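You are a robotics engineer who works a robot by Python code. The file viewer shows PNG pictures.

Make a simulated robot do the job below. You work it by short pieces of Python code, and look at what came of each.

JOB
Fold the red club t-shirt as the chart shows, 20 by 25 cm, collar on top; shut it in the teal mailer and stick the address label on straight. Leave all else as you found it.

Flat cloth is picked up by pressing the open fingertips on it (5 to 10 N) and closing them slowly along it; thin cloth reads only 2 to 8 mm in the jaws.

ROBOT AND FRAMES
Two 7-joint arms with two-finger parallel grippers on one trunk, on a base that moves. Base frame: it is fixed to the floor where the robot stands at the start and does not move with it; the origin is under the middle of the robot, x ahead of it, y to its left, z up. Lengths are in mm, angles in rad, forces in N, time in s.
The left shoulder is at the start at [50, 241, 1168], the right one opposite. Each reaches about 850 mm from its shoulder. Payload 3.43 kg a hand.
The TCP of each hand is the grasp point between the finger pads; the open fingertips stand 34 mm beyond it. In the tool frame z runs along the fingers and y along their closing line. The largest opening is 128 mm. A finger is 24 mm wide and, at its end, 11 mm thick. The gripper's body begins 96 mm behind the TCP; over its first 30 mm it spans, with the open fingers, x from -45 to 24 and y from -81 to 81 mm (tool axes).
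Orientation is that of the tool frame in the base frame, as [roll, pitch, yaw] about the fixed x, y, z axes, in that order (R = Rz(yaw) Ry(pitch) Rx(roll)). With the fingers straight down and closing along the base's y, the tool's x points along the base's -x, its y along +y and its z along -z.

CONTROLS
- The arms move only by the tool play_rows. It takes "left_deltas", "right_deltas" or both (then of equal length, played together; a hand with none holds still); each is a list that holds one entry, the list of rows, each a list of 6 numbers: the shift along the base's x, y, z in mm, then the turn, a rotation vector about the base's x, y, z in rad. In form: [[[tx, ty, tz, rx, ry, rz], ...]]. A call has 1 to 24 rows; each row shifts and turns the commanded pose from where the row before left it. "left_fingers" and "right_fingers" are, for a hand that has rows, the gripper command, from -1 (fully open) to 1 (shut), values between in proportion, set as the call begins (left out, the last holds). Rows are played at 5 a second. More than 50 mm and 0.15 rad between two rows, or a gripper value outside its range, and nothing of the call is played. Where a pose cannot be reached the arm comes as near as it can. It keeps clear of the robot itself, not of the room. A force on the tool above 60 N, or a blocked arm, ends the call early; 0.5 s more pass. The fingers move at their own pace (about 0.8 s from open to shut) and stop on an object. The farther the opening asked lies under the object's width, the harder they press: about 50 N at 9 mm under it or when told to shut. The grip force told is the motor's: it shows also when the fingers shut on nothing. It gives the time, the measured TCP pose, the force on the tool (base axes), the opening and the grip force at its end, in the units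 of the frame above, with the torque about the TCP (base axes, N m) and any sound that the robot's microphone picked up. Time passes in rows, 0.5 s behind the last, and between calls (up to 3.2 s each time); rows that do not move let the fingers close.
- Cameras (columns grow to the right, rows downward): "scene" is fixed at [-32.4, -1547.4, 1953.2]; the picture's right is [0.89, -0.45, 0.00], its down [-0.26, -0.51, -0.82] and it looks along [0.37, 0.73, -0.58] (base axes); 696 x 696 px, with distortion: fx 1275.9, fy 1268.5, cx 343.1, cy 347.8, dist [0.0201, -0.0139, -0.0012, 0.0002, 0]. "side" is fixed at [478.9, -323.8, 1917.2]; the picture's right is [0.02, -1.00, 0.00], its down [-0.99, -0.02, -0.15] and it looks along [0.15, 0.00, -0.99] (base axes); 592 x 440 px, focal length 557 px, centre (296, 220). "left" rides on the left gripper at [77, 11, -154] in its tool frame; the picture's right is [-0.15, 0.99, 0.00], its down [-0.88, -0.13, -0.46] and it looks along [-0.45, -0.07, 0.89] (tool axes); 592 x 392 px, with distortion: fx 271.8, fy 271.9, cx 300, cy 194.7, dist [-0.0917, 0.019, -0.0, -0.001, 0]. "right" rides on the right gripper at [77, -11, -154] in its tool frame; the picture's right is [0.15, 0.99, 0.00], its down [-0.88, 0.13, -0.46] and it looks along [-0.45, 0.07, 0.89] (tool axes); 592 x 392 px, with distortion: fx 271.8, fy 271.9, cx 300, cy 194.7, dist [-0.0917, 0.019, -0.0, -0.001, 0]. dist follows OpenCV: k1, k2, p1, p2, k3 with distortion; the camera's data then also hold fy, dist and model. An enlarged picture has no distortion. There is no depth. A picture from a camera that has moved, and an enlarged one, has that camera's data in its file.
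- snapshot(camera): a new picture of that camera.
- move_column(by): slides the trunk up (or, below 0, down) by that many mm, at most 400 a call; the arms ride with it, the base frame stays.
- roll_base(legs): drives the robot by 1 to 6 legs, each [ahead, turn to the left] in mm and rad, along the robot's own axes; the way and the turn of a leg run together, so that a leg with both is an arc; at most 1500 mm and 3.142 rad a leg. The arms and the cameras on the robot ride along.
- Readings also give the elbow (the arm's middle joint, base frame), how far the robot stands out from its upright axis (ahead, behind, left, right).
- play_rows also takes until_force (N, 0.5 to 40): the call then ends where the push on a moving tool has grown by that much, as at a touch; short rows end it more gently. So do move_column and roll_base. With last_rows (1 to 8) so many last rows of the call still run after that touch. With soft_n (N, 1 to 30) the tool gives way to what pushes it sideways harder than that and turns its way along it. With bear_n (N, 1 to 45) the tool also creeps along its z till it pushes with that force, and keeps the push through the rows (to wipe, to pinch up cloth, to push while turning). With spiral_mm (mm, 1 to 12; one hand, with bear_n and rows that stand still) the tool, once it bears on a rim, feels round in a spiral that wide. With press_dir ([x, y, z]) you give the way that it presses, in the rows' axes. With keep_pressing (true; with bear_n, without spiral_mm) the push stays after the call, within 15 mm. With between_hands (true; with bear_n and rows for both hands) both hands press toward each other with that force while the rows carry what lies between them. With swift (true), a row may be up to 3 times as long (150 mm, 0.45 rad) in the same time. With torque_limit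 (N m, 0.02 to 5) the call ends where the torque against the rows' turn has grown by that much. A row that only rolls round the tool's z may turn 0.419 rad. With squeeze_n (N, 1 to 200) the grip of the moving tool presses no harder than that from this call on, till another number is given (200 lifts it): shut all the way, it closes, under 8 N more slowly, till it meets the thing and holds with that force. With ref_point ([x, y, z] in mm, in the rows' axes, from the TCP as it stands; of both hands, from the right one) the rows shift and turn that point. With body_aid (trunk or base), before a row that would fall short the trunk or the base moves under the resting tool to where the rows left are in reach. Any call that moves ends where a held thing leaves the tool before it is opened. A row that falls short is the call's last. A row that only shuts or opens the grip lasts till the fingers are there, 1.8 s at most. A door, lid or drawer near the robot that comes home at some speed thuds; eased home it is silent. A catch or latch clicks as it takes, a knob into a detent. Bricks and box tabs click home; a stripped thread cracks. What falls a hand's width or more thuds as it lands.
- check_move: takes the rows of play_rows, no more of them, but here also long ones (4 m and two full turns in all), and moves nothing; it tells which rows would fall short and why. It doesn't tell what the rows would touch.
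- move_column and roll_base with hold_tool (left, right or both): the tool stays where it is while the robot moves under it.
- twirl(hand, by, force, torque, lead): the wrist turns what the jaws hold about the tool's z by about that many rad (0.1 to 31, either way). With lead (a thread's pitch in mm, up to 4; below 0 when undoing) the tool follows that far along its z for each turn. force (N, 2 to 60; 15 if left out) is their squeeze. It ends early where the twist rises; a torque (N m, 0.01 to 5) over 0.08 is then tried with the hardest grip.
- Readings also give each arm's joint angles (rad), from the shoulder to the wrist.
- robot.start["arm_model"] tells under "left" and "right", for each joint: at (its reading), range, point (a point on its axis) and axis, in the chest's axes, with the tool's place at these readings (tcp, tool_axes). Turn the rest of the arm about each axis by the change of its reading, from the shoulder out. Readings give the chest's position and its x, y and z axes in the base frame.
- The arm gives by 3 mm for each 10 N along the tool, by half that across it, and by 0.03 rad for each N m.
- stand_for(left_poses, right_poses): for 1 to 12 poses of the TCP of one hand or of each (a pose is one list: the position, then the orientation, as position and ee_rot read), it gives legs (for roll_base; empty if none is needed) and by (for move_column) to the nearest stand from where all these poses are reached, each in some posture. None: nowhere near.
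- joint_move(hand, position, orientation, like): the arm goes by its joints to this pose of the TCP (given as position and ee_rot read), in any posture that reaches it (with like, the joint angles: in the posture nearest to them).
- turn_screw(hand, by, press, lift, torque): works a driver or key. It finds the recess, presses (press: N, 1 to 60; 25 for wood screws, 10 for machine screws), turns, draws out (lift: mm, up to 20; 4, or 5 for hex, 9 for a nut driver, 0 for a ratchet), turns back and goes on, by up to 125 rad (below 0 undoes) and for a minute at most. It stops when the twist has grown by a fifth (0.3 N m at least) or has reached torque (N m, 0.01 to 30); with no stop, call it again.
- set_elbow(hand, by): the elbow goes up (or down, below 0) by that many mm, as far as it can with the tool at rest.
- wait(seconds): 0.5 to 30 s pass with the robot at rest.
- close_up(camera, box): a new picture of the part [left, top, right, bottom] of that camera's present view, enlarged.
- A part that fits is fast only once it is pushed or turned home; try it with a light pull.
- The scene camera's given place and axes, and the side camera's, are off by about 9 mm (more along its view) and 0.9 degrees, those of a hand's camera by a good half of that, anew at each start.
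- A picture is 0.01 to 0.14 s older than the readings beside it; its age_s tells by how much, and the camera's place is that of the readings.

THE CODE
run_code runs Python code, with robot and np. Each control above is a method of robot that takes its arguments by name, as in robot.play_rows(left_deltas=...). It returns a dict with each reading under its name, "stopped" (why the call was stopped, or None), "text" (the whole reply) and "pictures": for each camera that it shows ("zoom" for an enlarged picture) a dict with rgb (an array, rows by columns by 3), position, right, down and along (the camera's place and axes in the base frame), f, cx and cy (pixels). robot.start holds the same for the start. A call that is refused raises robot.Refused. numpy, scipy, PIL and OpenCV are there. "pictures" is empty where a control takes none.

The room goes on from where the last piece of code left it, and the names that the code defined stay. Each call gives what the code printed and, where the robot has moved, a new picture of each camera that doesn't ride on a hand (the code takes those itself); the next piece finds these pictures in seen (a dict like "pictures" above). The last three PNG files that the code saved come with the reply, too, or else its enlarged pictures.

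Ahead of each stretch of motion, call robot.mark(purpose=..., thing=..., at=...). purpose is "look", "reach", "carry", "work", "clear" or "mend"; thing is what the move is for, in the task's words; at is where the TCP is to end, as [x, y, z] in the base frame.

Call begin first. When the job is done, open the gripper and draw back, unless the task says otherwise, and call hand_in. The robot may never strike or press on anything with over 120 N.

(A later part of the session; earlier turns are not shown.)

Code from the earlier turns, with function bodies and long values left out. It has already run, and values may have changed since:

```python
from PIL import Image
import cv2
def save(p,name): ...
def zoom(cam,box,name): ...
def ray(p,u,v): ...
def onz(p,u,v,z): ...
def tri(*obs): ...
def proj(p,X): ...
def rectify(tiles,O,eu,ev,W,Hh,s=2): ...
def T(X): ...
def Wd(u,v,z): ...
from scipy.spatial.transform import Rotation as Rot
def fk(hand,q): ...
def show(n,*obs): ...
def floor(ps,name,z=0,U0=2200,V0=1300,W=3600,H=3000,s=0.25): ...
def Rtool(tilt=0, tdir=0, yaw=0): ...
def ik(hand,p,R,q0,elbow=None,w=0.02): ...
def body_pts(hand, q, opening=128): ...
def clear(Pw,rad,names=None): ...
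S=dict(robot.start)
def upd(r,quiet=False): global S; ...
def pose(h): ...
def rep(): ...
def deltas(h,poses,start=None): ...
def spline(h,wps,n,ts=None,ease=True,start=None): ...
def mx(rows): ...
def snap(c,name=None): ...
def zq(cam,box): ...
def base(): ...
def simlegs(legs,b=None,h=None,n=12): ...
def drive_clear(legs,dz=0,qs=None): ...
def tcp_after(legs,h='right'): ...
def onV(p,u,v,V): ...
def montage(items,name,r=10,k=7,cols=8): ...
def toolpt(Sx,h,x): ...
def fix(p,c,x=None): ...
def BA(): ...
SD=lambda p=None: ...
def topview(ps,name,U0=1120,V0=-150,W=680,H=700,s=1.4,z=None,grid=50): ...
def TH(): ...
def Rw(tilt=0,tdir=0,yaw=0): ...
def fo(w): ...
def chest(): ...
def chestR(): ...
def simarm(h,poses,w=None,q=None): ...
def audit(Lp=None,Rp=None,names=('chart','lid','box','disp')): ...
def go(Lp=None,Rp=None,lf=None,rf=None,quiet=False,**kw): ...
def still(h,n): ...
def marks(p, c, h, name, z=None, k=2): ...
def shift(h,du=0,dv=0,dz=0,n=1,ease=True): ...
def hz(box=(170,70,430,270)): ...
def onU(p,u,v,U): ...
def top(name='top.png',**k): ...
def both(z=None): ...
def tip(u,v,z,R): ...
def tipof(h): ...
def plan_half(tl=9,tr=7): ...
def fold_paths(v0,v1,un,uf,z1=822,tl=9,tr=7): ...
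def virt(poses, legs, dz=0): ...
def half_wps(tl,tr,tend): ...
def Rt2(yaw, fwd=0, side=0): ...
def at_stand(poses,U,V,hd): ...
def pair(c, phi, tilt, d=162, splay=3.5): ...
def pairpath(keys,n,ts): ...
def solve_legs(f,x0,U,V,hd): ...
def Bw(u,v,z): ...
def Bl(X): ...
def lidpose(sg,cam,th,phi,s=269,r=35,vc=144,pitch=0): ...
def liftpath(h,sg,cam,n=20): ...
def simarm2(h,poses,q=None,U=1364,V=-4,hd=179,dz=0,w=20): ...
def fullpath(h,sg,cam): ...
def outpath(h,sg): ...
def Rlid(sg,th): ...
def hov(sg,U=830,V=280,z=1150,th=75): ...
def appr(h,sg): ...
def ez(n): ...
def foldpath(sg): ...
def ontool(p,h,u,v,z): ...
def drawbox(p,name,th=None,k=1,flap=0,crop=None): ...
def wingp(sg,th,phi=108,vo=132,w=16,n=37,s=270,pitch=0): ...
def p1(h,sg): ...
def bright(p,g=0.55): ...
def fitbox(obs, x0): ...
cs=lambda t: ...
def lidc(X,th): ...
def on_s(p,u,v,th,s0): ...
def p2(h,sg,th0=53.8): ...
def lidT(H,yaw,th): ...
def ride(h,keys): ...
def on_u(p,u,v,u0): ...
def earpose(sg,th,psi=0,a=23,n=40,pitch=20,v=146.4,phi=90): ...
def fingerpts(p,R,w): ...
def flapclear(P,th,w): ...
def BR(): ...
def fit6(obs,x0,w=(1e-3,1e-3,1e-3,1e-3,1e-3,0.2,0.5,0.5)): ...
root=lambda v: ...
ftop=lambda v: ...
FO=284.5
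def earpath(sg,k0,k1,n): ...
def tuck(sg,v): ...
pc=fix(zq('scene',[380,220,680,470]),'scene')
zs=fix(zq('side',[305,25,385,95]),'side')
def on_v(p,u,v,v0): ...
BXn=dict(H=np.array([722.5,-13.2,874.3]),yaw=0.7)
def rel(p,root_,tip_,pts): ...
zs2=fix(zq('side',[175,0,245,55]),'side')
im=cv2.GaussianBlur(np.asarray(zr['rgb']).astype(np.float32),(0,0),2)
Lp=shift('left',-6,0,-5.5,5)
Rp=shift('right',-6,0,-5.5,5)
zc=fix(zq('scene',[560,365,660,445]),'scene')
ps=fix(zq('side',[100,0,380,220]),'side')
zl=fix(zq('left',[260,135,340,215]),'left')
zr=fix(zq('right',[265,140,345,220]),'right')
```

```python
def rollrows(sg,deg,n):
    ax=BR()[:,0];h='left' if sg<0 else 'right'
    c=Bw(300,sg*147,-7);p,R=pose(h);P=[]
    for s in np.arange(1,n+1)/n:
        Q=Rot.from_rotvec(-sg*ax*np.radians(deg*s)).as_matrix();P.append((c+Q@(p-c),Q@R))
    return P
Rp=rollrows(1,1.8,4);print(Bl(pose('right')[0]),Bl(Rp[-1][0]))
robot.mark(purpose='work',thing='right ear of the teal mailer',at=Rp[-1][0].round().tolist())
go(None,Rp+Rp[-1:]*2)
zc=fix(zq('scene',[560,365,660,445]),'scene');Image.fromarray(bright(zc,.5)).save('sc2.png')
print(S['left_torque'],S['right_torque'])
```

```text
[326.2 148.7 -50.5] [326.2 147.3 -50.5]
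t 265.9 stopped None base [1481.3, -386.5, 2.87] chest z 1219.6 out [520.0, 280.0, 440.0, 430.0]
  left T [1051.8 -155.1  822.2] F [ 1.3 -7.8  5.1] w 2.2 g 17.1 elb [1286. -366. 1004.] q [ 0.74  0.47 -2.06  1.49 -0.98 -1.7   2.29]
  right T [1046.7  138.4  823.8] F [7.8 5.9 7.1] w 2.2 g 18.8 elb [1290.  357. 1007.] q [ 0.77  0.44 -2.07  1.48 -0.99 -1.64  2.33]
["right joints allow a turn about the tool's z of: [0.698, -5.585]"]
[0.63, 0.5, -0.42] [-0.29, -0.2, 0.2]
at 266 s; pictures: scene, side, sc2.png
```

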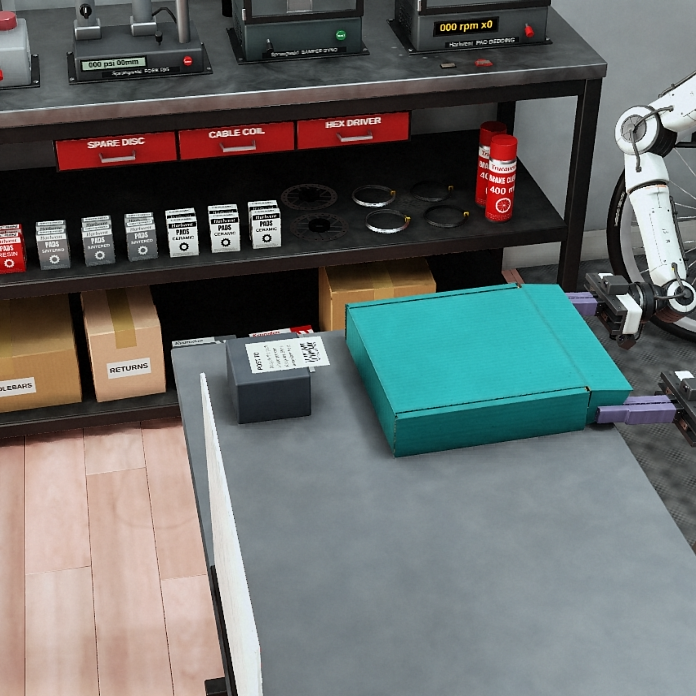

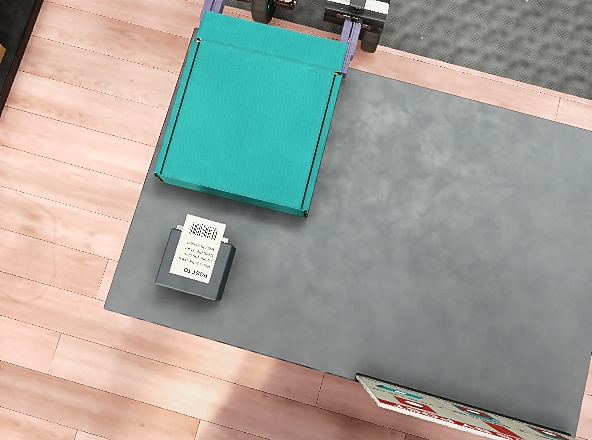

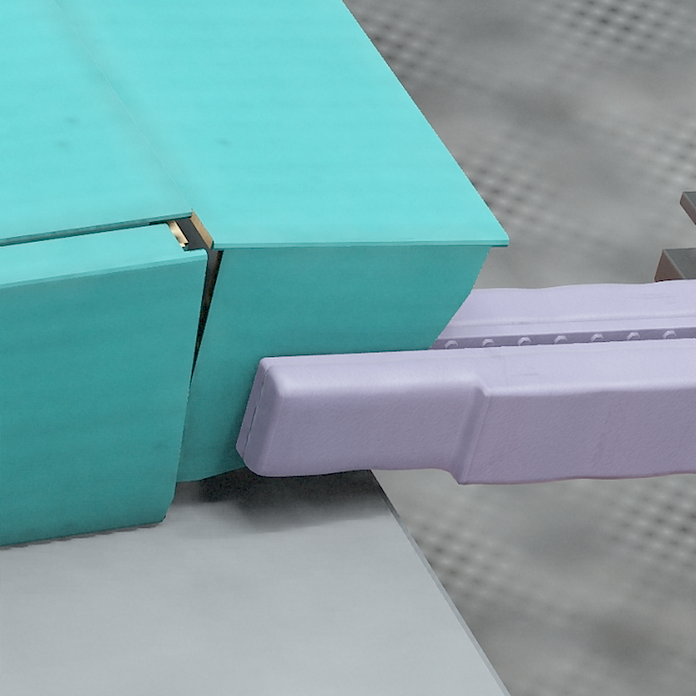

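```python
def pitchrows(h,deg,n,start=None,piv=(-5,0,22),extra=np.zeros(3)):
    p,R=start if start is not None else pose(h);c=p+R@np.array(piv,float);P=[]
    for s in ez(n):
        Q=Rot.from_rotvec(R[:,1]*np.radians(deg*s)).as_matrix();P.append((c+Q@(p-c)+extra*s,Q@R))
    return P
Lp=pitchrows('left',28,8);Rp=pitchrows('right',28,8,start=rollrows(1,-1.2,1)[0])
print([np.degrees(np.arcsin(-P[-1][1][2,2])).round(1) for P in (Lp,Rp)],Bl(Lp[-1][0]),Bl(Rp[-1][0]))
audit(Lp,Rp,('table',))
print(S['text'][-600:])
```

```text
[np.float64(21.2), np.float64(21.5)] [ 328.6 -145.9  -41.2] [327.  148.6 -39.6]
left err 0.0 {'table': 11} qend [ 0.93  0.66 -1.97  1.95 -0.49 -1.47  2.01] step (np.float64(1.7), np.float64(0.074))
right err 0.0 {'table': 13} qend [ 0.98  0.63 -1.99  1.93 -0.47 -1.41  2.01] step (np.float64(1.7), np.float64(0.074))
arm-arm 115
every row is in reach
 [0.276, 1.452, -3.1]
right_wrist_force: [9.0, 3.8, 7.1]
right_mean force: [9.09, 3.7, 6.94]
right_torque: [-0.29, -0.2, 0.2]
right_width: 2.2
right_grasp_force: 18.8
right_joint angles: [0.773, 0.442, -2.072, 1.477, -0.986, -1.644, 2.325]
right_elbow: [1338.0, 23.0, 1007.0]
right joints allow a turn about the tool's z of: [0.698, -5.585]
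trunk travel left (down, up): [-390.0, 11.0]
robot x, y, heading: [1481.3, -386.5, 2.87]
stands out: [520.0, 280.0, 440.0, 430.0]
chest position: [1479.6, -387.7, 1219.6]
chest axes: [[-0.9641, 0.2655, 0.0016], [-0.2655, -0.9641, 0.0], [0.0015, -0.0004, 1.0]]
at 266 s; pictures: scene, side
```

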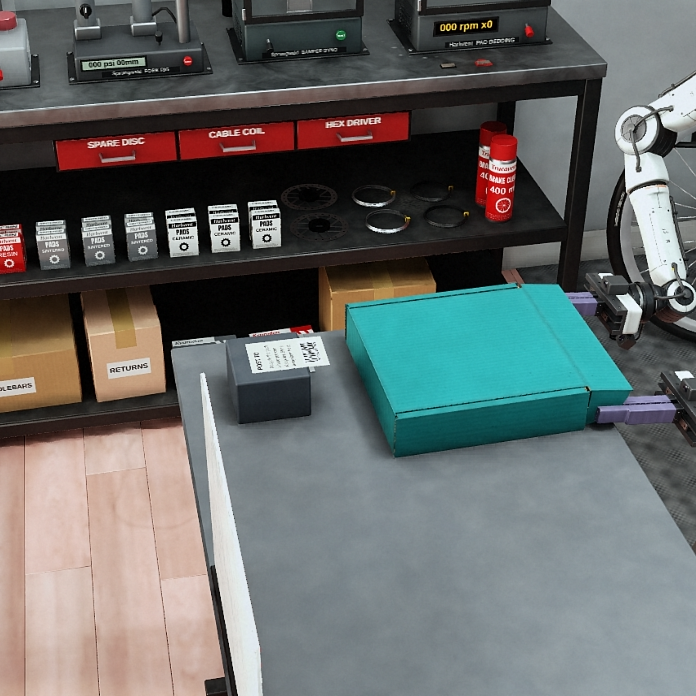

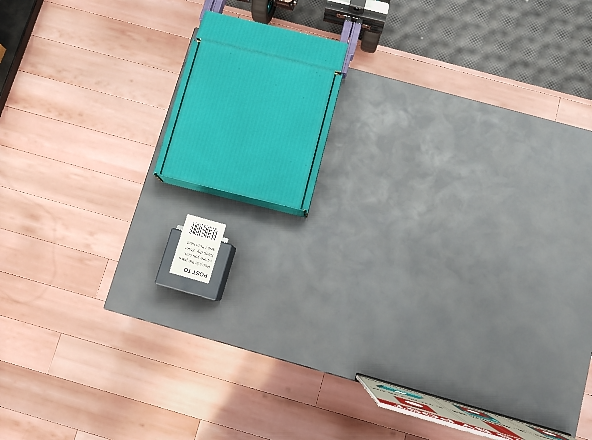

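```python
robot.mark(purpose='work',thing='ears of the teal mailer',at=Rp[-1][0].round().tolist())
go(Lp,Rp)
zc=fix(zq('scene',[560,365,660,445]),'scene');Image.fromarray(bright(zc,.5)).save('sc2.png')
zl=fix(zq('left',[272,125,328,180]),'left');zr=fix(zq('right',[280,128,336,183]),'right')
Image.fromarray(bright(zl,.45)).save('l.png');Image.fromarray(bright(zr,.38)).save('r.png')
print(S['left_torque'],S['right_torque'])
```

```text
t 268.0 stopped None base [1481.2, -386.5, 2.87] chest z 1218.5 out [520.0, 280.0, 480.0, 480.0]
  left T [1052.1 -154.4  833.9] F [ 1.9 -8.   6.7] w 2.5 g 18.3 elb [1273. -418. 1056.] q [ 0.91  0.66 -1.95  1.95 -0.5  -1.47  2.01]
  right T [1046.6  139.4  834.5] F [6.9 7.5 6.1] w 2.4 g 20.1 elb [1273.  408. 1063.] q [ 0.96  0.63 -1.99  1.93 -0.48 -1.41  2.02]
["left joints allow a turn about the tool's z of: [5.411, -2.094]", "right joints allow a turn about the tool's z of: [2.269, -5.411]"]
[0.59, 0.42, -0.34] [-0.06, 0.51, 0.02]
at 268 s; pictures: scene, side, sc2.png, l.png, r.png
```

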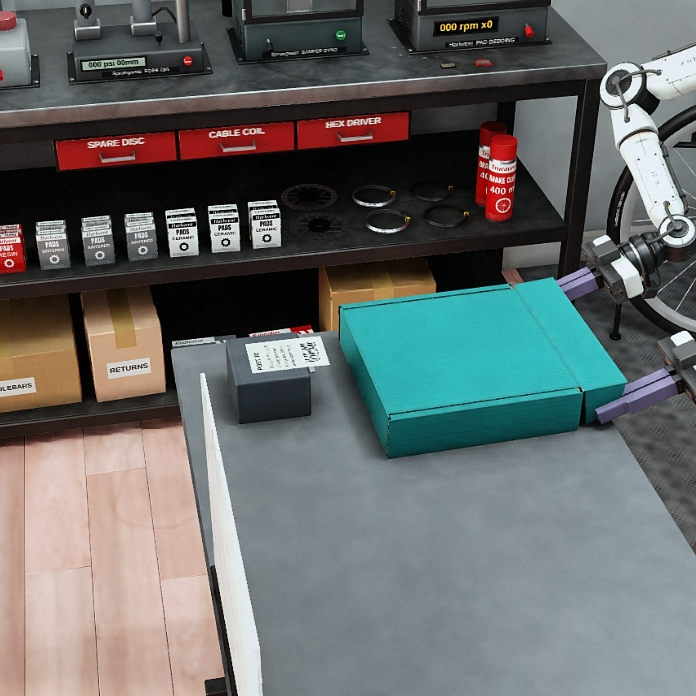

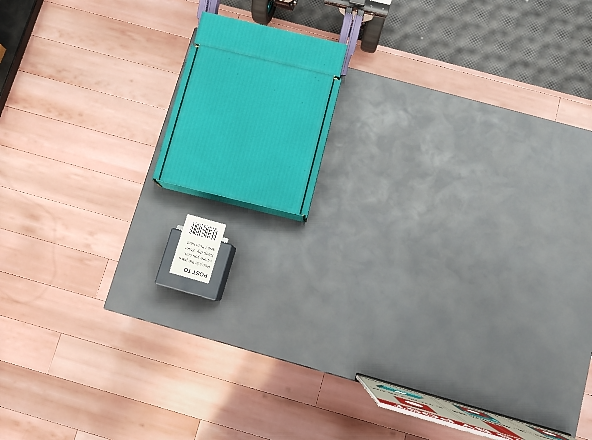

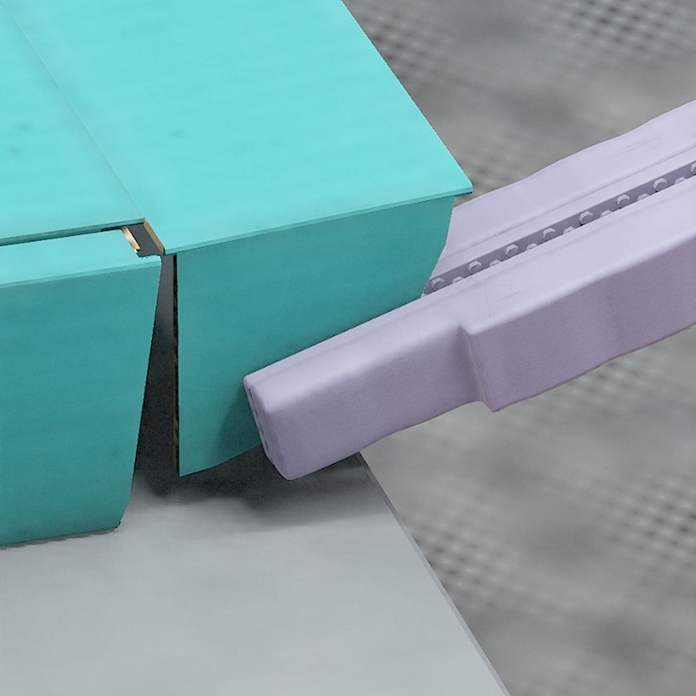

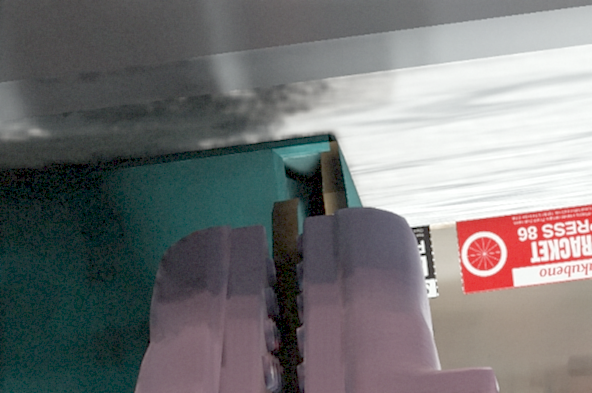

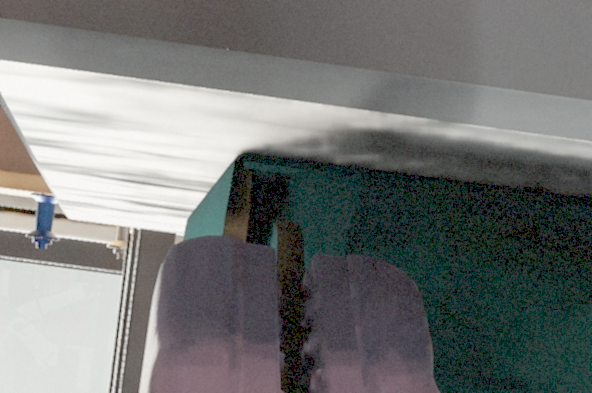

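```python
ps=fix(zq('side',[100,0,380,240]),'side');pc=fix(zq('scene',[370,220,670,470]),'scene')
X=show('wall bot',(zc,121,521),(zl,338,141));X2=show('ear tip',(zc,180,476),(zl,298,200))
BX=dict(H=np.array([708,-13.2,874.3]),yaw=0.7)
print(Bl(X),Bl(X2))
drawbox(ps,'s.png',-0.8,k=2,flap=-1);drawbox(pc,'sc.png',-0.8,flap=-1)
for ue in (296,):
    print(ue,'L ear',on_u(zl,274,204,ue),on_u(zl,298,200,ue),'R ear',on_u(zr,303,224,ue),on_u(zr,279,222,ue))
print('L slot',on_u(zl,272,152,282),on_u(zl,283,165,281),on_u(zl,319,165,284.5),on_u(zl,341,165,284.5),'floor',on_u(zl,300,157,283))
print('R slot',on_u(zr,290,185,282),on_u(zr,252,185,284.5),on_u(zr,231,185,284.5))
```

```text
wall bot [ 993.81 -160.99  802.49] [0.9, 0.9]
ear tip [1007.95 -156.11  808.92] [1.4, 1.4]
[ 284.  -151.3  -71.8] [ 298.2 -146.6  -65.4]
296 L ear [ 296.  -142.9  -64.4] [ 296.  -145.6  -64.4] R ear [296.  145.2 -65.5] [296.  147.9 -65.3]
L slot [ 282.  -142.7  -71.1] [ 281.  -143.8  -69.4] [ 284.5 -148.1  -68.7] [ 284.5 -150.7  -68.3] floor [ 283. -146.  -70.]
R slot [282.  146.2 -70.1] [284.5 150.7 -69.4] [284.5 153.1 -69.1]
at 268 s; pictures: s.png, sc.png
```

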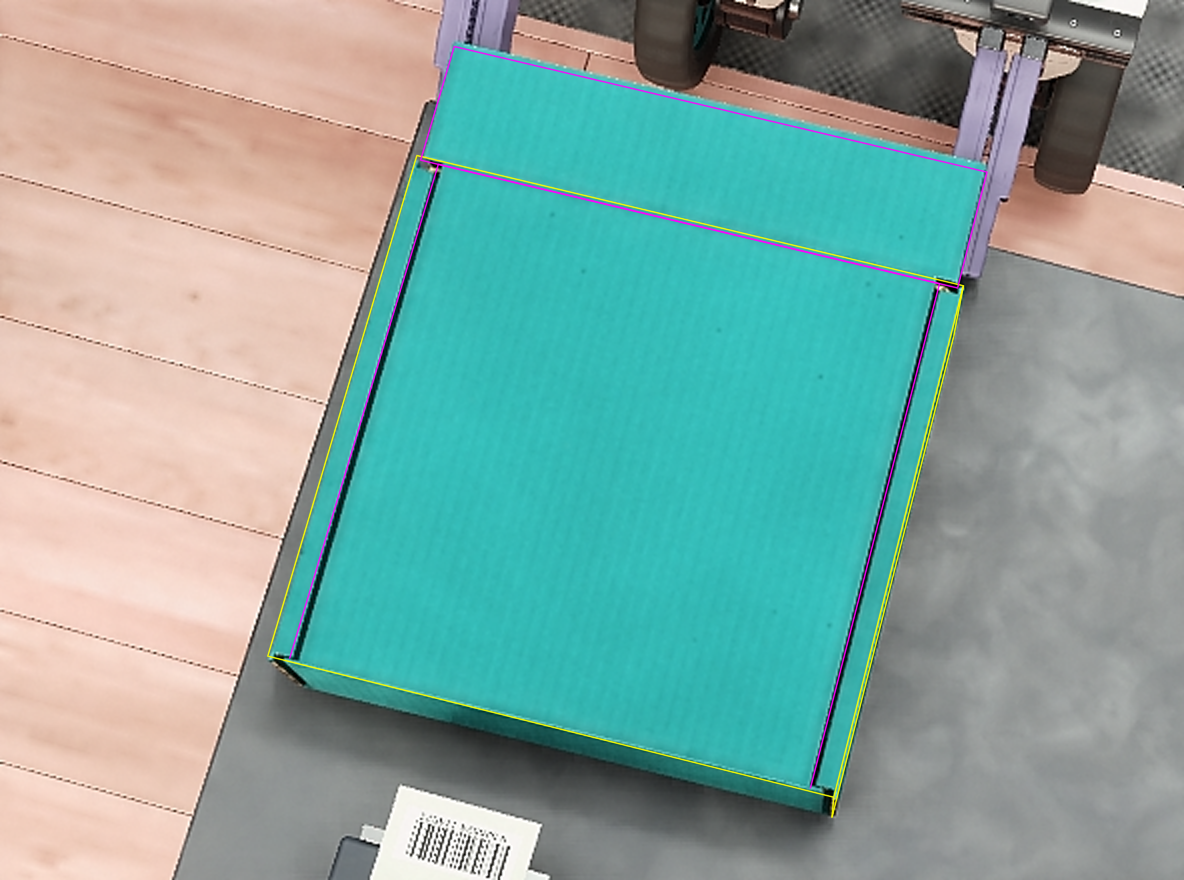

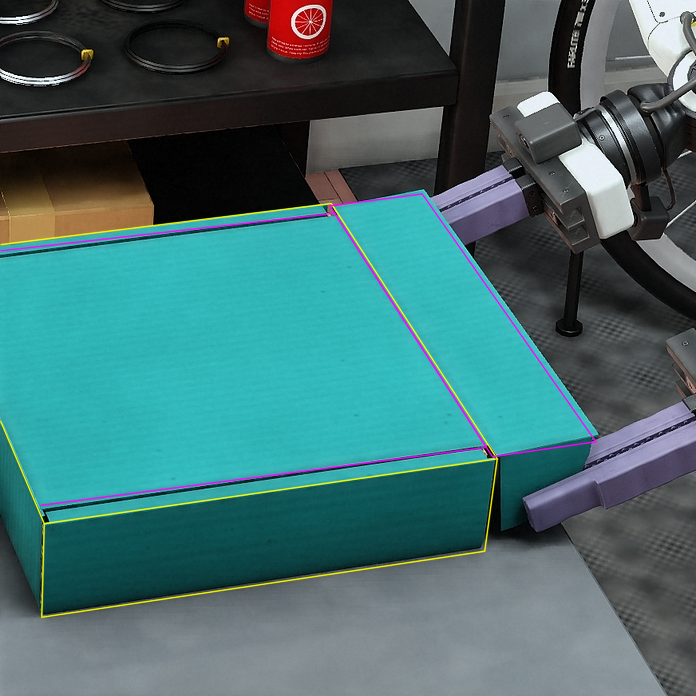

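```python
def rollof(h):
    y=BR().T@pose(h)[1][:,1];y=y*np.sign(y[1]);return round(np.degrees(np.arctan2(y[2],y[1])),2),round(np.degrees(np.arctan2(-y[0],y[1])),2)
print(rollof('left'),rollof('right'))
def mv(h,d,n,start=None,lead=None):
    p,R=start if start is not None else pose(h);return [(p+BR()@np.array(d,float)*s,R) for s in ez(n)]
def adj(h,sg,roll,dv):
    p,R=rollrows(sg,roll,1)[0]
    P=spline(h,[(p+BR()@np.array([3,sg*dv,3]),R)],2,ease=False)
    return P+mv(h,(17,0,0),4,start=P[-1])
Lp=adj('left',-1,-0.3,1.3);Rp=adj('right',1,-0.8,1.3)
robot.mark(purpose='work',thing='ears of the teal mailer',at=Rp[-1][0].round().tolist())
go(Lp,Rp)
print(rollof('left'),rollof('right'))
zc=fix(zq('scene',[560,365,660,445]),'scene');Image.fromarray(bright(zc,.5)).save('sc2.png')
zl=fix(zq('left',[272,125,328,180]),'left');zr=fix(zq('right',[280,128,336,183]),'right')
Image.fromarray(bright(zl,.45)).save('l.png');Image.fromarray(bright(zr,.38)).save('r.png')
```

```text
(np.float64(0.68), np.float64(0.42)) (np.float64(-0.95), np.float64(0.19))
t 269.5 stopped None base [1481.3, -386.5, 2.87] chest z 1218.8 out [500.0, 280.0, 490.0, 480.0]
  left T [1070.7 -155.1  834.4] F [-1.4 -4.4  2.6] w 2.2 g 17.0 elb [1276. -420. 1056.] q [ 0.91  0.67 -1.98  2.   -0.5  -1.52  1.99]
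  right T [1065.1  140.2  835.1] F [3.1 4.7 3.3] w 2.2 g 19.1 elb [1279.  411. 1061.] q [ 0.95  0.64 -2.    1.98 -0.48 -1.46  1.98]
["left joints allow a turn about the tool's z of: [5.411, -2.094]", "right joints allow a turn about the tool's z of: [2.094, -5.411]"]
(np.float64(-0.01), np.float64(0.3)) (np.float64(0.19), np.float64(0.45))
at 269 s; pictures: scene, side, sc2.png, l.png, r.png
```

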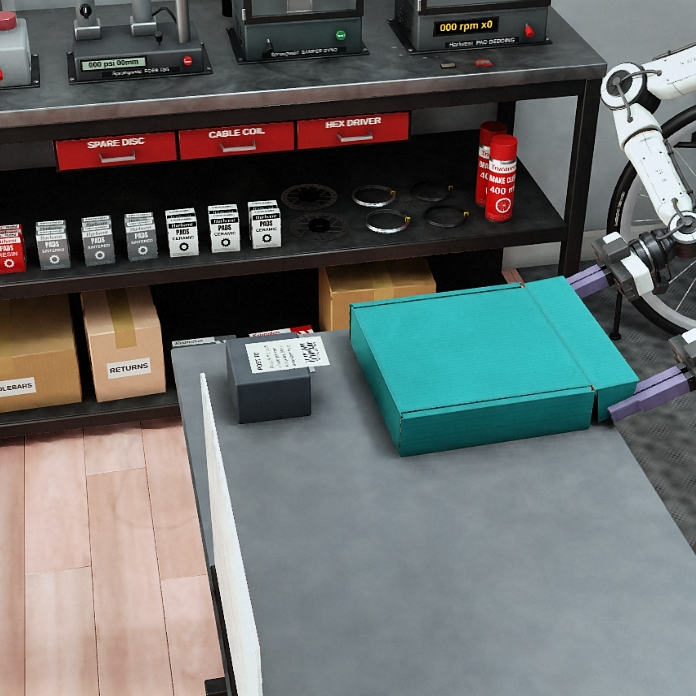

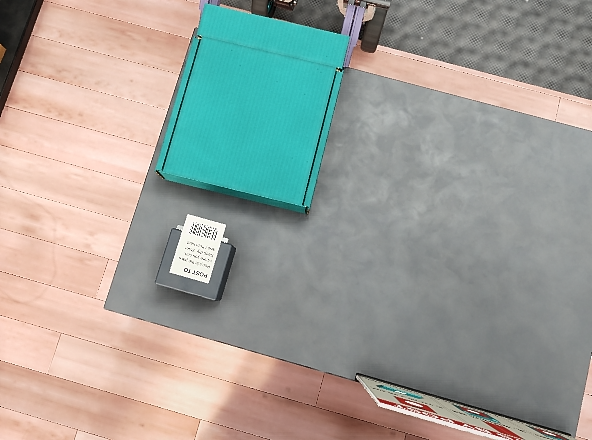

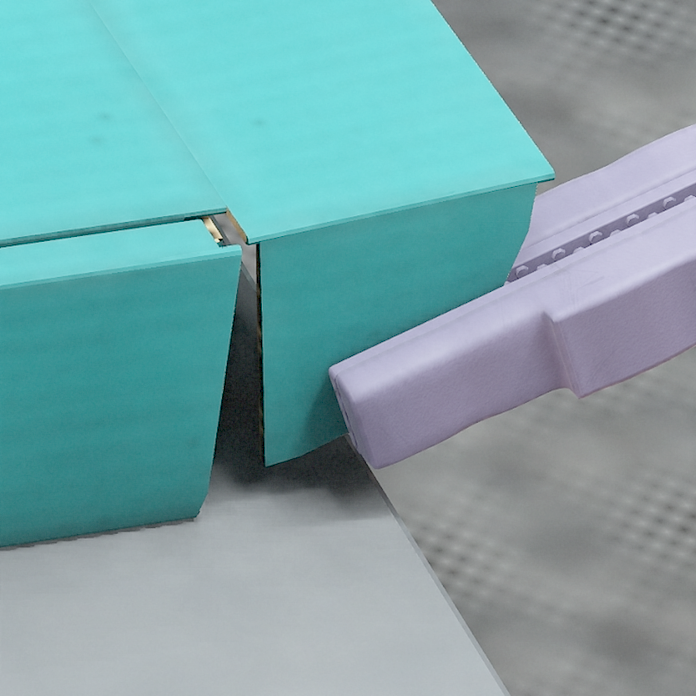

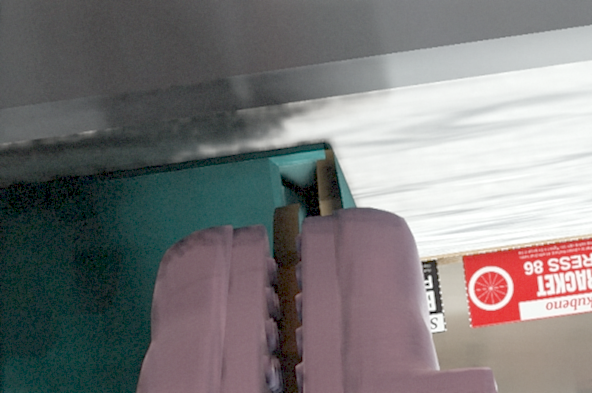

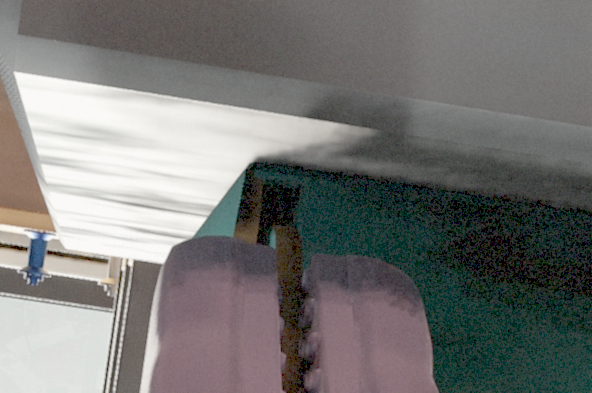

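```python
X=show('wall bot',(zc,199,515),(zl,333,149));X2=show('ear tip',(zc,267,465),(zl,298,204))
BX=dict(H=np.array([725,-13.,874.3]),yaw=0.8)
print(Bl(X),Bl(X2))
ue=299
print(ue,'L ear',on_u(zl,275,208,ue),on_u(zl,298,205,ue),'R ear',on_u(zr,301,228,ue),on_u(zr,277,226,ue))
print('L slot',on_u(zl,279,172,281),on_u(zl,317,175,284.5),on_u(zl,337,175,284.5))
print('R slot',on_u(zr,298,200,282),on_u(zr,262,200,284.5),on_u(zr,242,200,284.5))
print('flap',on_v(zc,248,244,-148.5),on_v(zc,553,178,-148.5))
```

```text
wall bot [1010.88 -161.21  802.07] [1.4, 1.4]
ear tip [1027.05 -156.57  808.96] [1.3, 1.3]
[ 283.8 -152.2  -72.2] [ 300.  -147.8  -65.3]
299 L ear [ 299.  -144.3  -64.3] [ 299.  -146.9  -64.3] R ear [299.  145.8 -65.3] [299.  148.5 -65.1]
L slot [ 281.  -144.4  -69.6] [ 284.5 -149.   -68.4] [ 284.5 -151.3  -68. ]
R slot [282.  145.3 -69.3] [284.5 149.7 -68.5] [284.5 152.  -68.1]
flap [ 288.7 -148.5   -7.1] [ 355.1 -148.5   -1.3]
at 269 s; pictures: none, as the robot has not moved
```

```python
def arc(h,deg,n,start=None,c=(286.5,0,-6),extra=(0,0,0)):
    p,R=start if start is not None else pose(h);C=Bw(*c);P=[]
    for s in ez(n):
        Q=Rot.from_rotvec(BR()[:,1]*np.radians(deg*s)).as_matrix();P.append((C+Q@(p-C)+BR()@np.array(extra,float)*s,Q@R))
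    return P
def tuck2(h,sg,roll,dv):
    p,R=rollrows(sg,roll,1)[0];st=(p+BR()@np.array([0,sg*dv,0]),R)
    return [st]+arc(h,24,10,start=st)
Lp=tuck2('left',-1,-0.8,0.7);Rp=tuck2('right',1,-0.15,0.7)
for P in (Lp,Rp):
    Q=fingerpts(*P[-1],2.5);Q=np.array([T(q) for q in Q]);print(Q[Q[:,0]<1054][:,2].min(),Bl(P[-1][0]+34*P[-1][1][:,2]))
robot.mark(purpose='work',thing='ears of the teal mailer',at=Rp[-1][0].round().tolist())
go(Lp,Rp)
zc=fix(zq('scene',[560,365,660,445]),'scene');Image.fromarray(bright(zc,.5)).save('sc2.png')
ps=fix(zq('side',[100,0,380,240]),'side');drawbox(ps,'s.png',-0.8,k=2,flap=18);
```

```text
801.8935705510802 [ 291.  -148.3  -58.9]
800.9389494698628 [289.9 149.2 -57.9]
t 272.0 stopped None base [1481.2, -386.5, 2.87] chest z 1218.9 out [520.0, 280.0, 440.0, 440.0]
  left T [1053.6 -155.5  813.9] F [-1.8 -4.4  2.1] w 2.2 g 17.0 elb [1286. -374. 1008.] q [ 0.76  0.49 -2.05  1.56 -0.92 -1.66  2.24]
  right T [1049.3  140.4  814.5] F [5.4 1.9 1.4] w 2.2 g 18.5 elb [1291.  366. 1011.] q [ 0.78  0.47 -2.06  1.54 -0.93 -1.6   2.25]
["left joints allow a turn about the tool's z of: [5.411, -0.873]", "right joints allow a turn about the tool's z of: [0.873, -5.411]"]
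at 272 s; pictures: scene, side, sc2.png, s.png
```

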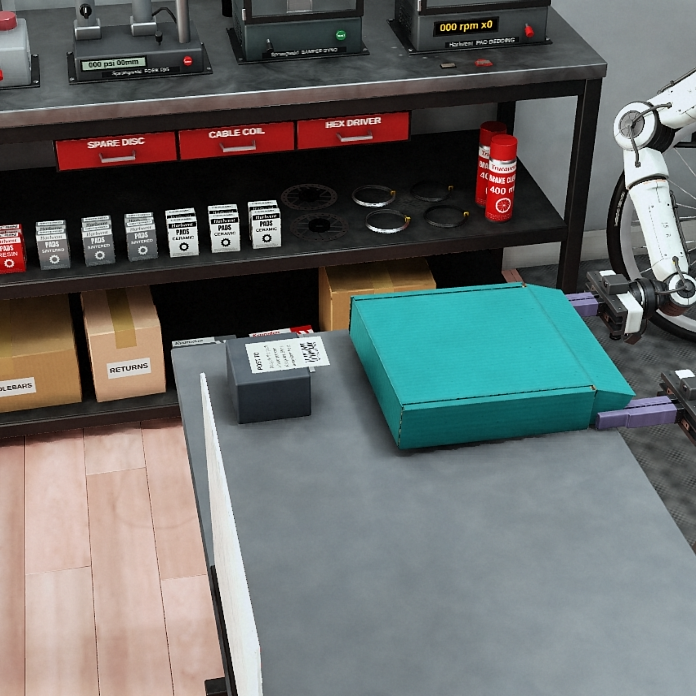

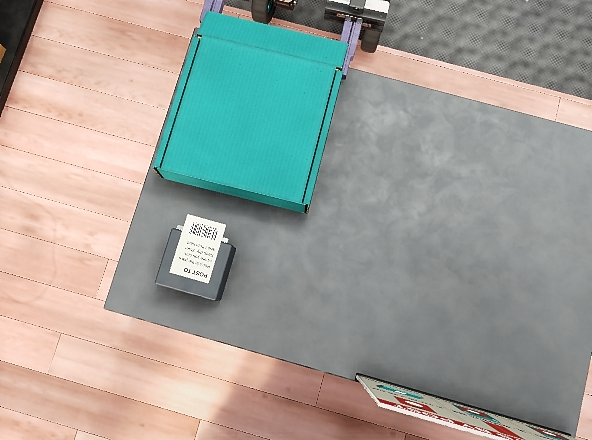

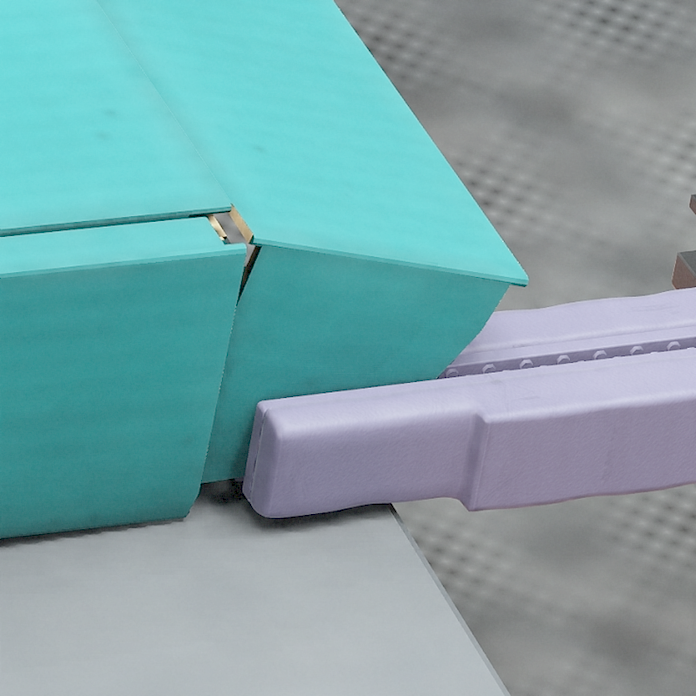

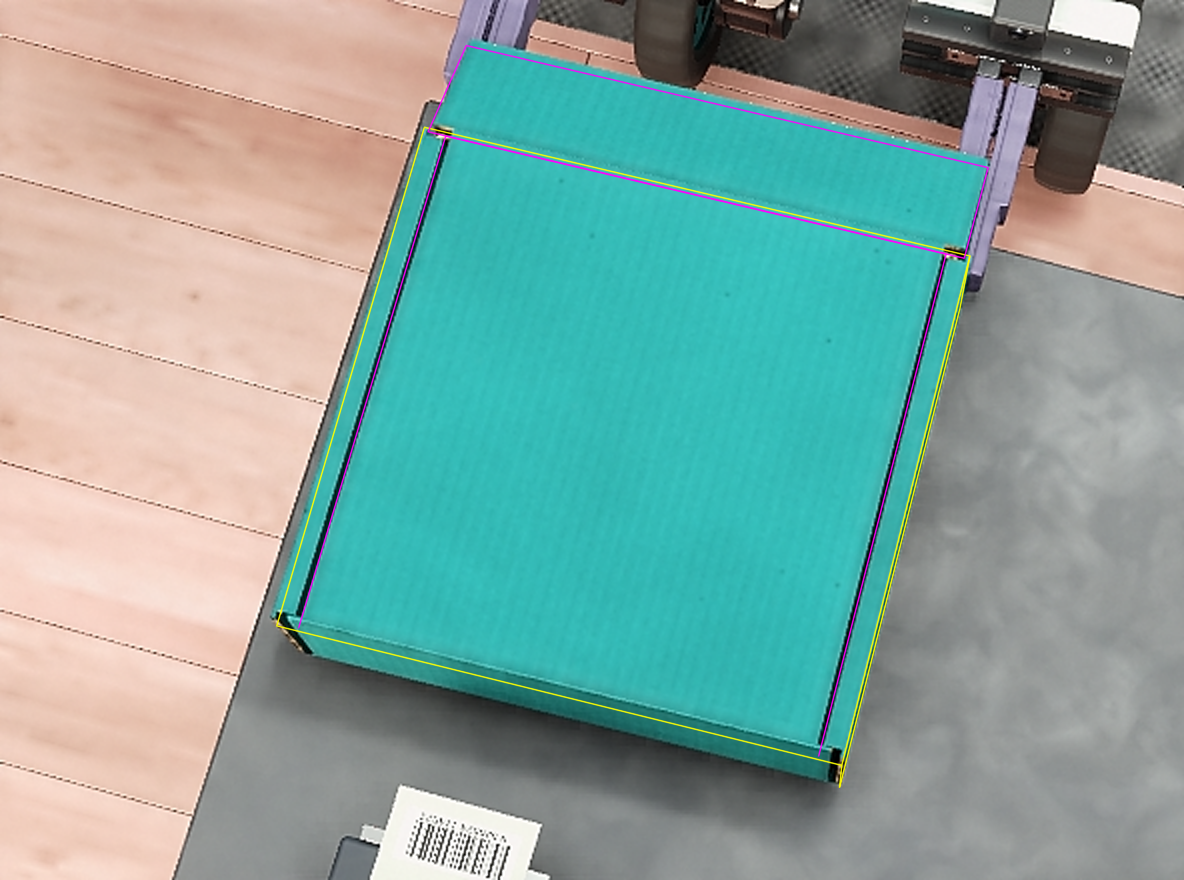

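```python
CR=np.array([287.5,0,-6.])
def Rpitch(pi,yaw=0):
    c,s=cs(pi);z=np.array([-c,0,-s]);x=np.array([s,0,-c])
    return BR()@Rot.from_euler('z',yaw,degrees=True).as_matrix()@np.array([x,np.cross(z,x),z]).T
def pushp(psi,gap=0,v=-25,a=47,pi=40):
    c,s=cs(psi);A=np.array([c,0,-s]);N=np.array([s,0,c])
    off=1.5+gap+11*abs(np.sin(np.radians(psi-(90-pi))))
    R=Rpitch(pi);return Bw(*(CR+[0,v,0]+a*A+off*N))-34*R[:,2],R
def btip(u,v,z,R): return Bw(u,v,z)-34*R[:,2],R
p,R=pose('left')
Lp=[(p,R)]*2+spline('left',[(p+BR()@np.array([40,0,3]),R),btip(368,-143,-42,Rpitch(8)),btip(376,-105,0,Rpitch(25)),btip(352,-45,14,Rpitch(37)),pushp(19,6)],14,ts=[.2,.38,.6,.82,1])
for q in Lp: print(Bl(q[0]+34*q[1][:,2]),end=' ')
Rp=still('right',len(Lp))
audit(Lp,Rp,('table',))
robot.mark(purpose='reach',thing='front flap of the teal mailer',at=Lp[-1][0].round().tolist())
go(None,still('right',2),rf=1,squeeze_n=34,quiet=True)
go(Lp,None,lf=fo(22))
zc=fix(zq('scene',[560,365,660,445]),'scene');Image.fromarray(bright(zc,.5)).save('sc2.png')
ps=fix(zq('side',[100,0,380,240]),'side');drawbox(ps,'s.png',-0.8,k=2,flap=18)
pl=fix(zq('left',[150,60,450,290]),'left');Image.fromarray(bright(pl,.7)).save('l.png')
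```

```text
[ 292.6 -147.3  -59.3] [ 292.6 -147.3  -59.3] [ 301.1 -147.7  -59.1] [ 312.  -147.9  -58.5] [ 325.  -147.7  -57.2] [ 340.4 -146.6  -55.6] [ 358.8 -144.5  -48.9] [ 370.7 -141.4  -38.1] [ 376.  -126.9  -18.2] [ 376.2 -106.8   -0.9] [369.2 -83.4   8. ] [358.2 -57.7  13.6] [350.3 -42.1  13.6] [344.2 -33.    8.2] [339.5 -27.5  -0.3] [336.2 -25.   -8.9] left err 0.0 {'table': 2} qend [ 0.92  0.35 -1.62  2.06  0.03 -1.73  1.65] step (np.float64(29.5), np.float64(0.123))
right err 0.0 {'table': 3} qend [ 0.78  0.47 -2.06  1.54 -0.93 -1.6   2.25] step (np.float64(0.0), np.float64(0.0))
arm-arm 88
every row is in reach
t 276.5 stopped None base [1481.2, -386.5, 2.87] chest z 1218.6 out [520.0, 280.0, 380.0, 440.0]
  left T [1087.7  -31.   886. ] F [0.6 0.2 0.1] w 22.2 g 0.0 elb [1246. -329. 1025.] q [ 0.87  0.35 -1.57  2.06 -0.01 -1.73  1.59]
  right T [1048.6  138.6  814.8] F [ 4.  -2.5  2.2] w 1.9 g 28.3 elb [1290.  366. 1011.] q [ 0.79  0.47 -2.06  1.55 -0.93 -1.59  2.24]
["left joints allow a turn about the tool's z of: [4.189, -2.094]"]
at 277 s; pictures: scene, side, sc2.png, s.png, l.png
```

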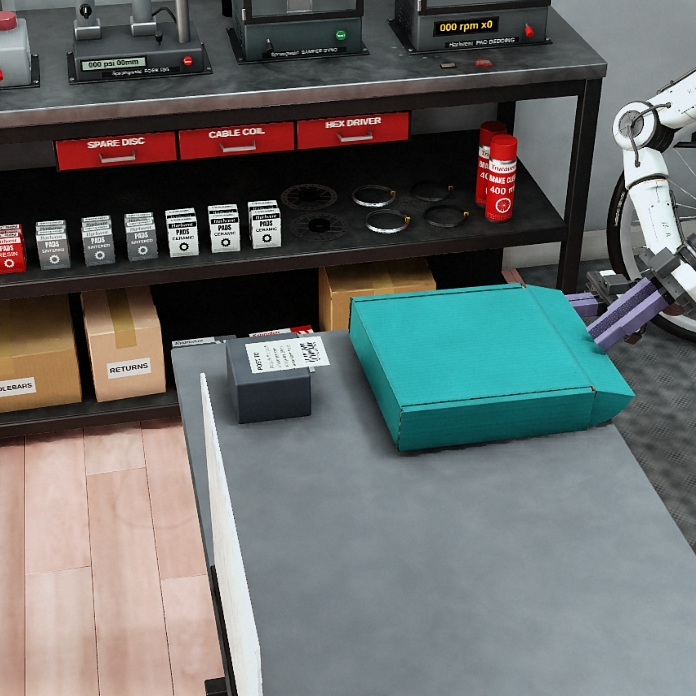

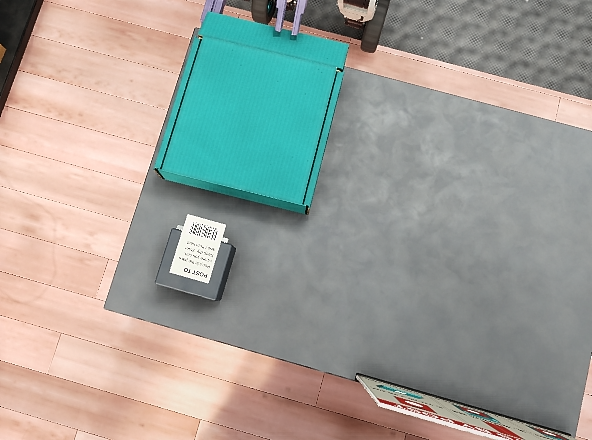

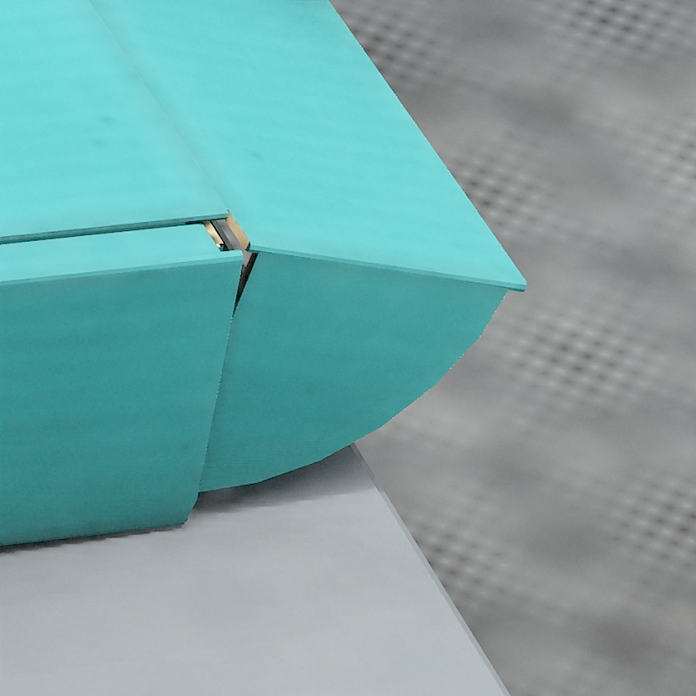

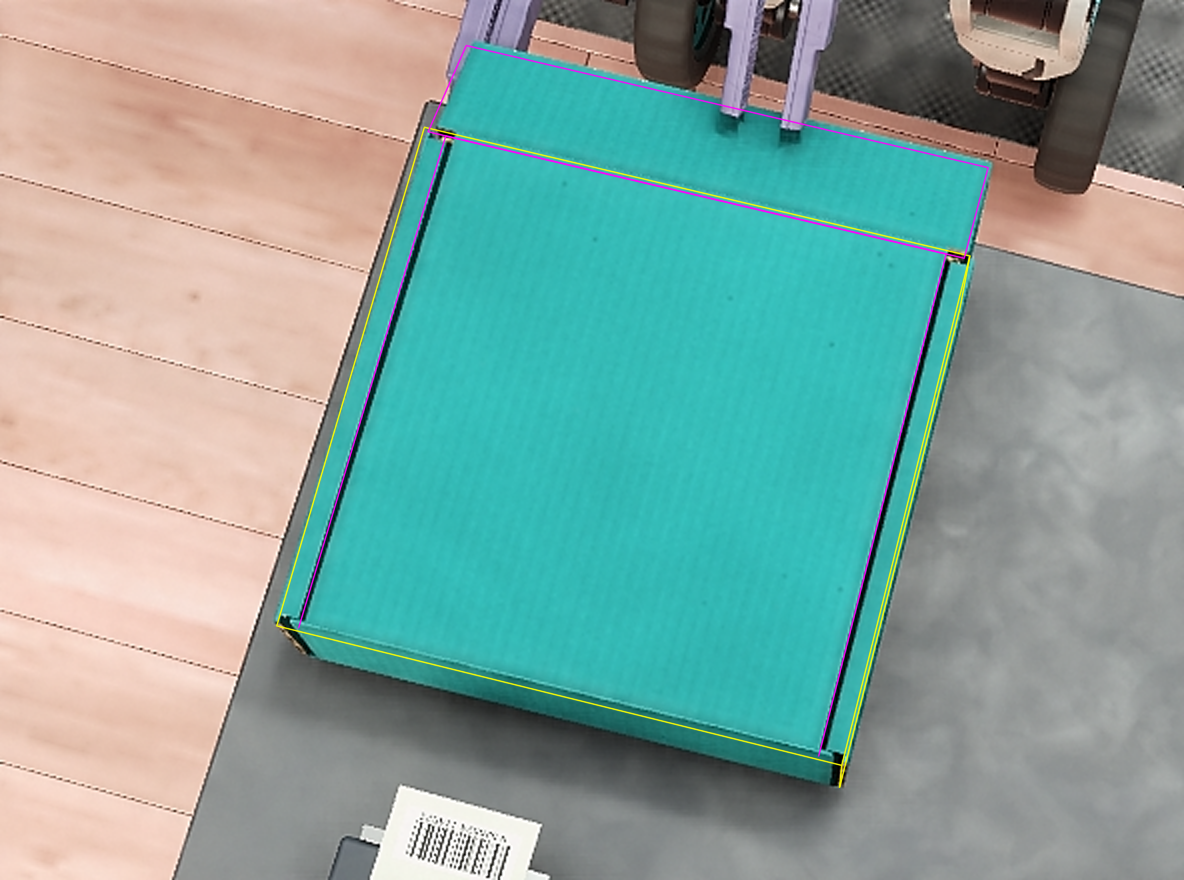

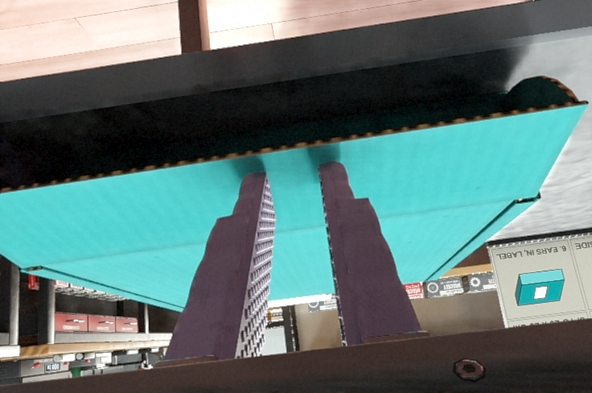

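```python
Lp=spline('left',[pushp(19,-1.5)],3)
robot.mark(purpose='work',thing='front flap of the teal mailer',at=Lp[-1][0].round().tolist())
go(Lp,None)
p,R=pose('right')
Rp=[(p,R)]*2+spline('right',[(p+BR()@np.array([40,0,3]),R),btip(368,152,-42,Rpitch(8)),btip(372,150,8,Rpitch(24)),btip(290,110,50,Rpitch(46,8)),btip(195,60,38,Rpitch(58,10)),btip(175,50,14,Rpitch(60,10))],20,ts=[.16,.3,.47,.7,.88,1])
for q in Rp: print(Bl(q[0]+34*q[1][:,2]),end=' ')
audit(still('left',len(Rp)),Rp,('table',))
robot.mark(purpose='reach',thing='lid of the teal mailer',at=Rp[-1][0].round().tolist())
go(None,Rp,rf=fo(22))
zc=fix(zq('scene',[560,365,660,445]),'scene');Image.fromarray(bright(zc,.5)).save('sc2.png')
ps=fix(zq('side',[100,0,380,240]),'side');drawbox(ps,'s.png',-0.8,k=2,flap=18)
pl=fix(zq('left',[0,60,592,290]),'left');Image.fromarray(bright(pl,.6)).save('l.png')
```

```text
t 277.3 stopped None base [1481.3, -386.5, 2.87] chest z 1218.6 out [520.0, 280.0, 380.0, 440.0]
  left T [1085.9  -32.2  882.3] F [2.4 0.2 4.4] w 22.2 g 0.0 elb [1247. -330. 1024.] q [ 0.86  0.35 -1.57  2.05 -0.01 -1.71  1.59]
  right T [1048.6  138.6  814.7] F [ 3.4 -3.1  0.9] w 1.9 g 27.9 elb [1290.  366. 1011.] q [ 0.78  0.47 -2.06  1.55 -0.93 -1.59  2.24]
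["left joints allow a turn about the tool's z of: [5.76, -2.094]"]
[291.7 146.9 -58.9] [291.7 146.9 -58.9] [298.6 146.4 -58.8] [307.1 146.1 -58.4] [317.2 146.1 -57.6] [328.6 146.6 -56.3] [343.3 148.5 -54.6] [360.7 151.2 -48.9] [368.3 151.8 -40.1] [369.6 151.2 -23.1] [371.1 150.6  -1.4] [370.2 148.   15.2] [352.5 139.   31.7] [324.2 126.2  45. ] [295.  112.5  50.2] [264.9  97.5  48.1] [230.5  79.3  44.6] [203.9  64.9  40.5] [190.6  57.8  36.2] [181.9  53.4  29.2] [176.7  50.9  21.2] [175.  50.  14.] left err 0.0 {'table': 56} qend [ 0.86  0.36 -1.57  2.05 -0.01 -1.72  1.59] step (np.float64(0.0), np.float64(0.0))
right err 0.0 {'table': 3} qend [ 1.36  0.31 -1.57  1.4   0.94 -1.16  1.  ] step (np.float64(40.5), np.float64(0.114))
arm-arm 3
every row is in reach
t 282.5 stopped None base [1481.2, -386.5, 2.87] chest z 1218.3 out [640.0, 280.0, 380.0, 380.0]
  left T [1084.9  -32.3  882.8] F [0.4 1.3 5.5] w 22.2 g 0.0 elb [1248. -331. 1023.] q [ 0.86  0.36 -1.58  2.05 -0.02 -1.71  1.6 ]
  right T [916.2  41.9 917.3] F [ 2.1  0.7 -0.1] w 21.9 g 0.1 elb [1191.  317. 1145.] q [ 1.32  0.31 -1.52  1.4   0.91 -1.2   0.98]
["right joints allow a turn about the tool's z of: [2.793, -4.189]"]
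at 283 s; pictures: scene, side, sc2.png, s.png, l.png
```

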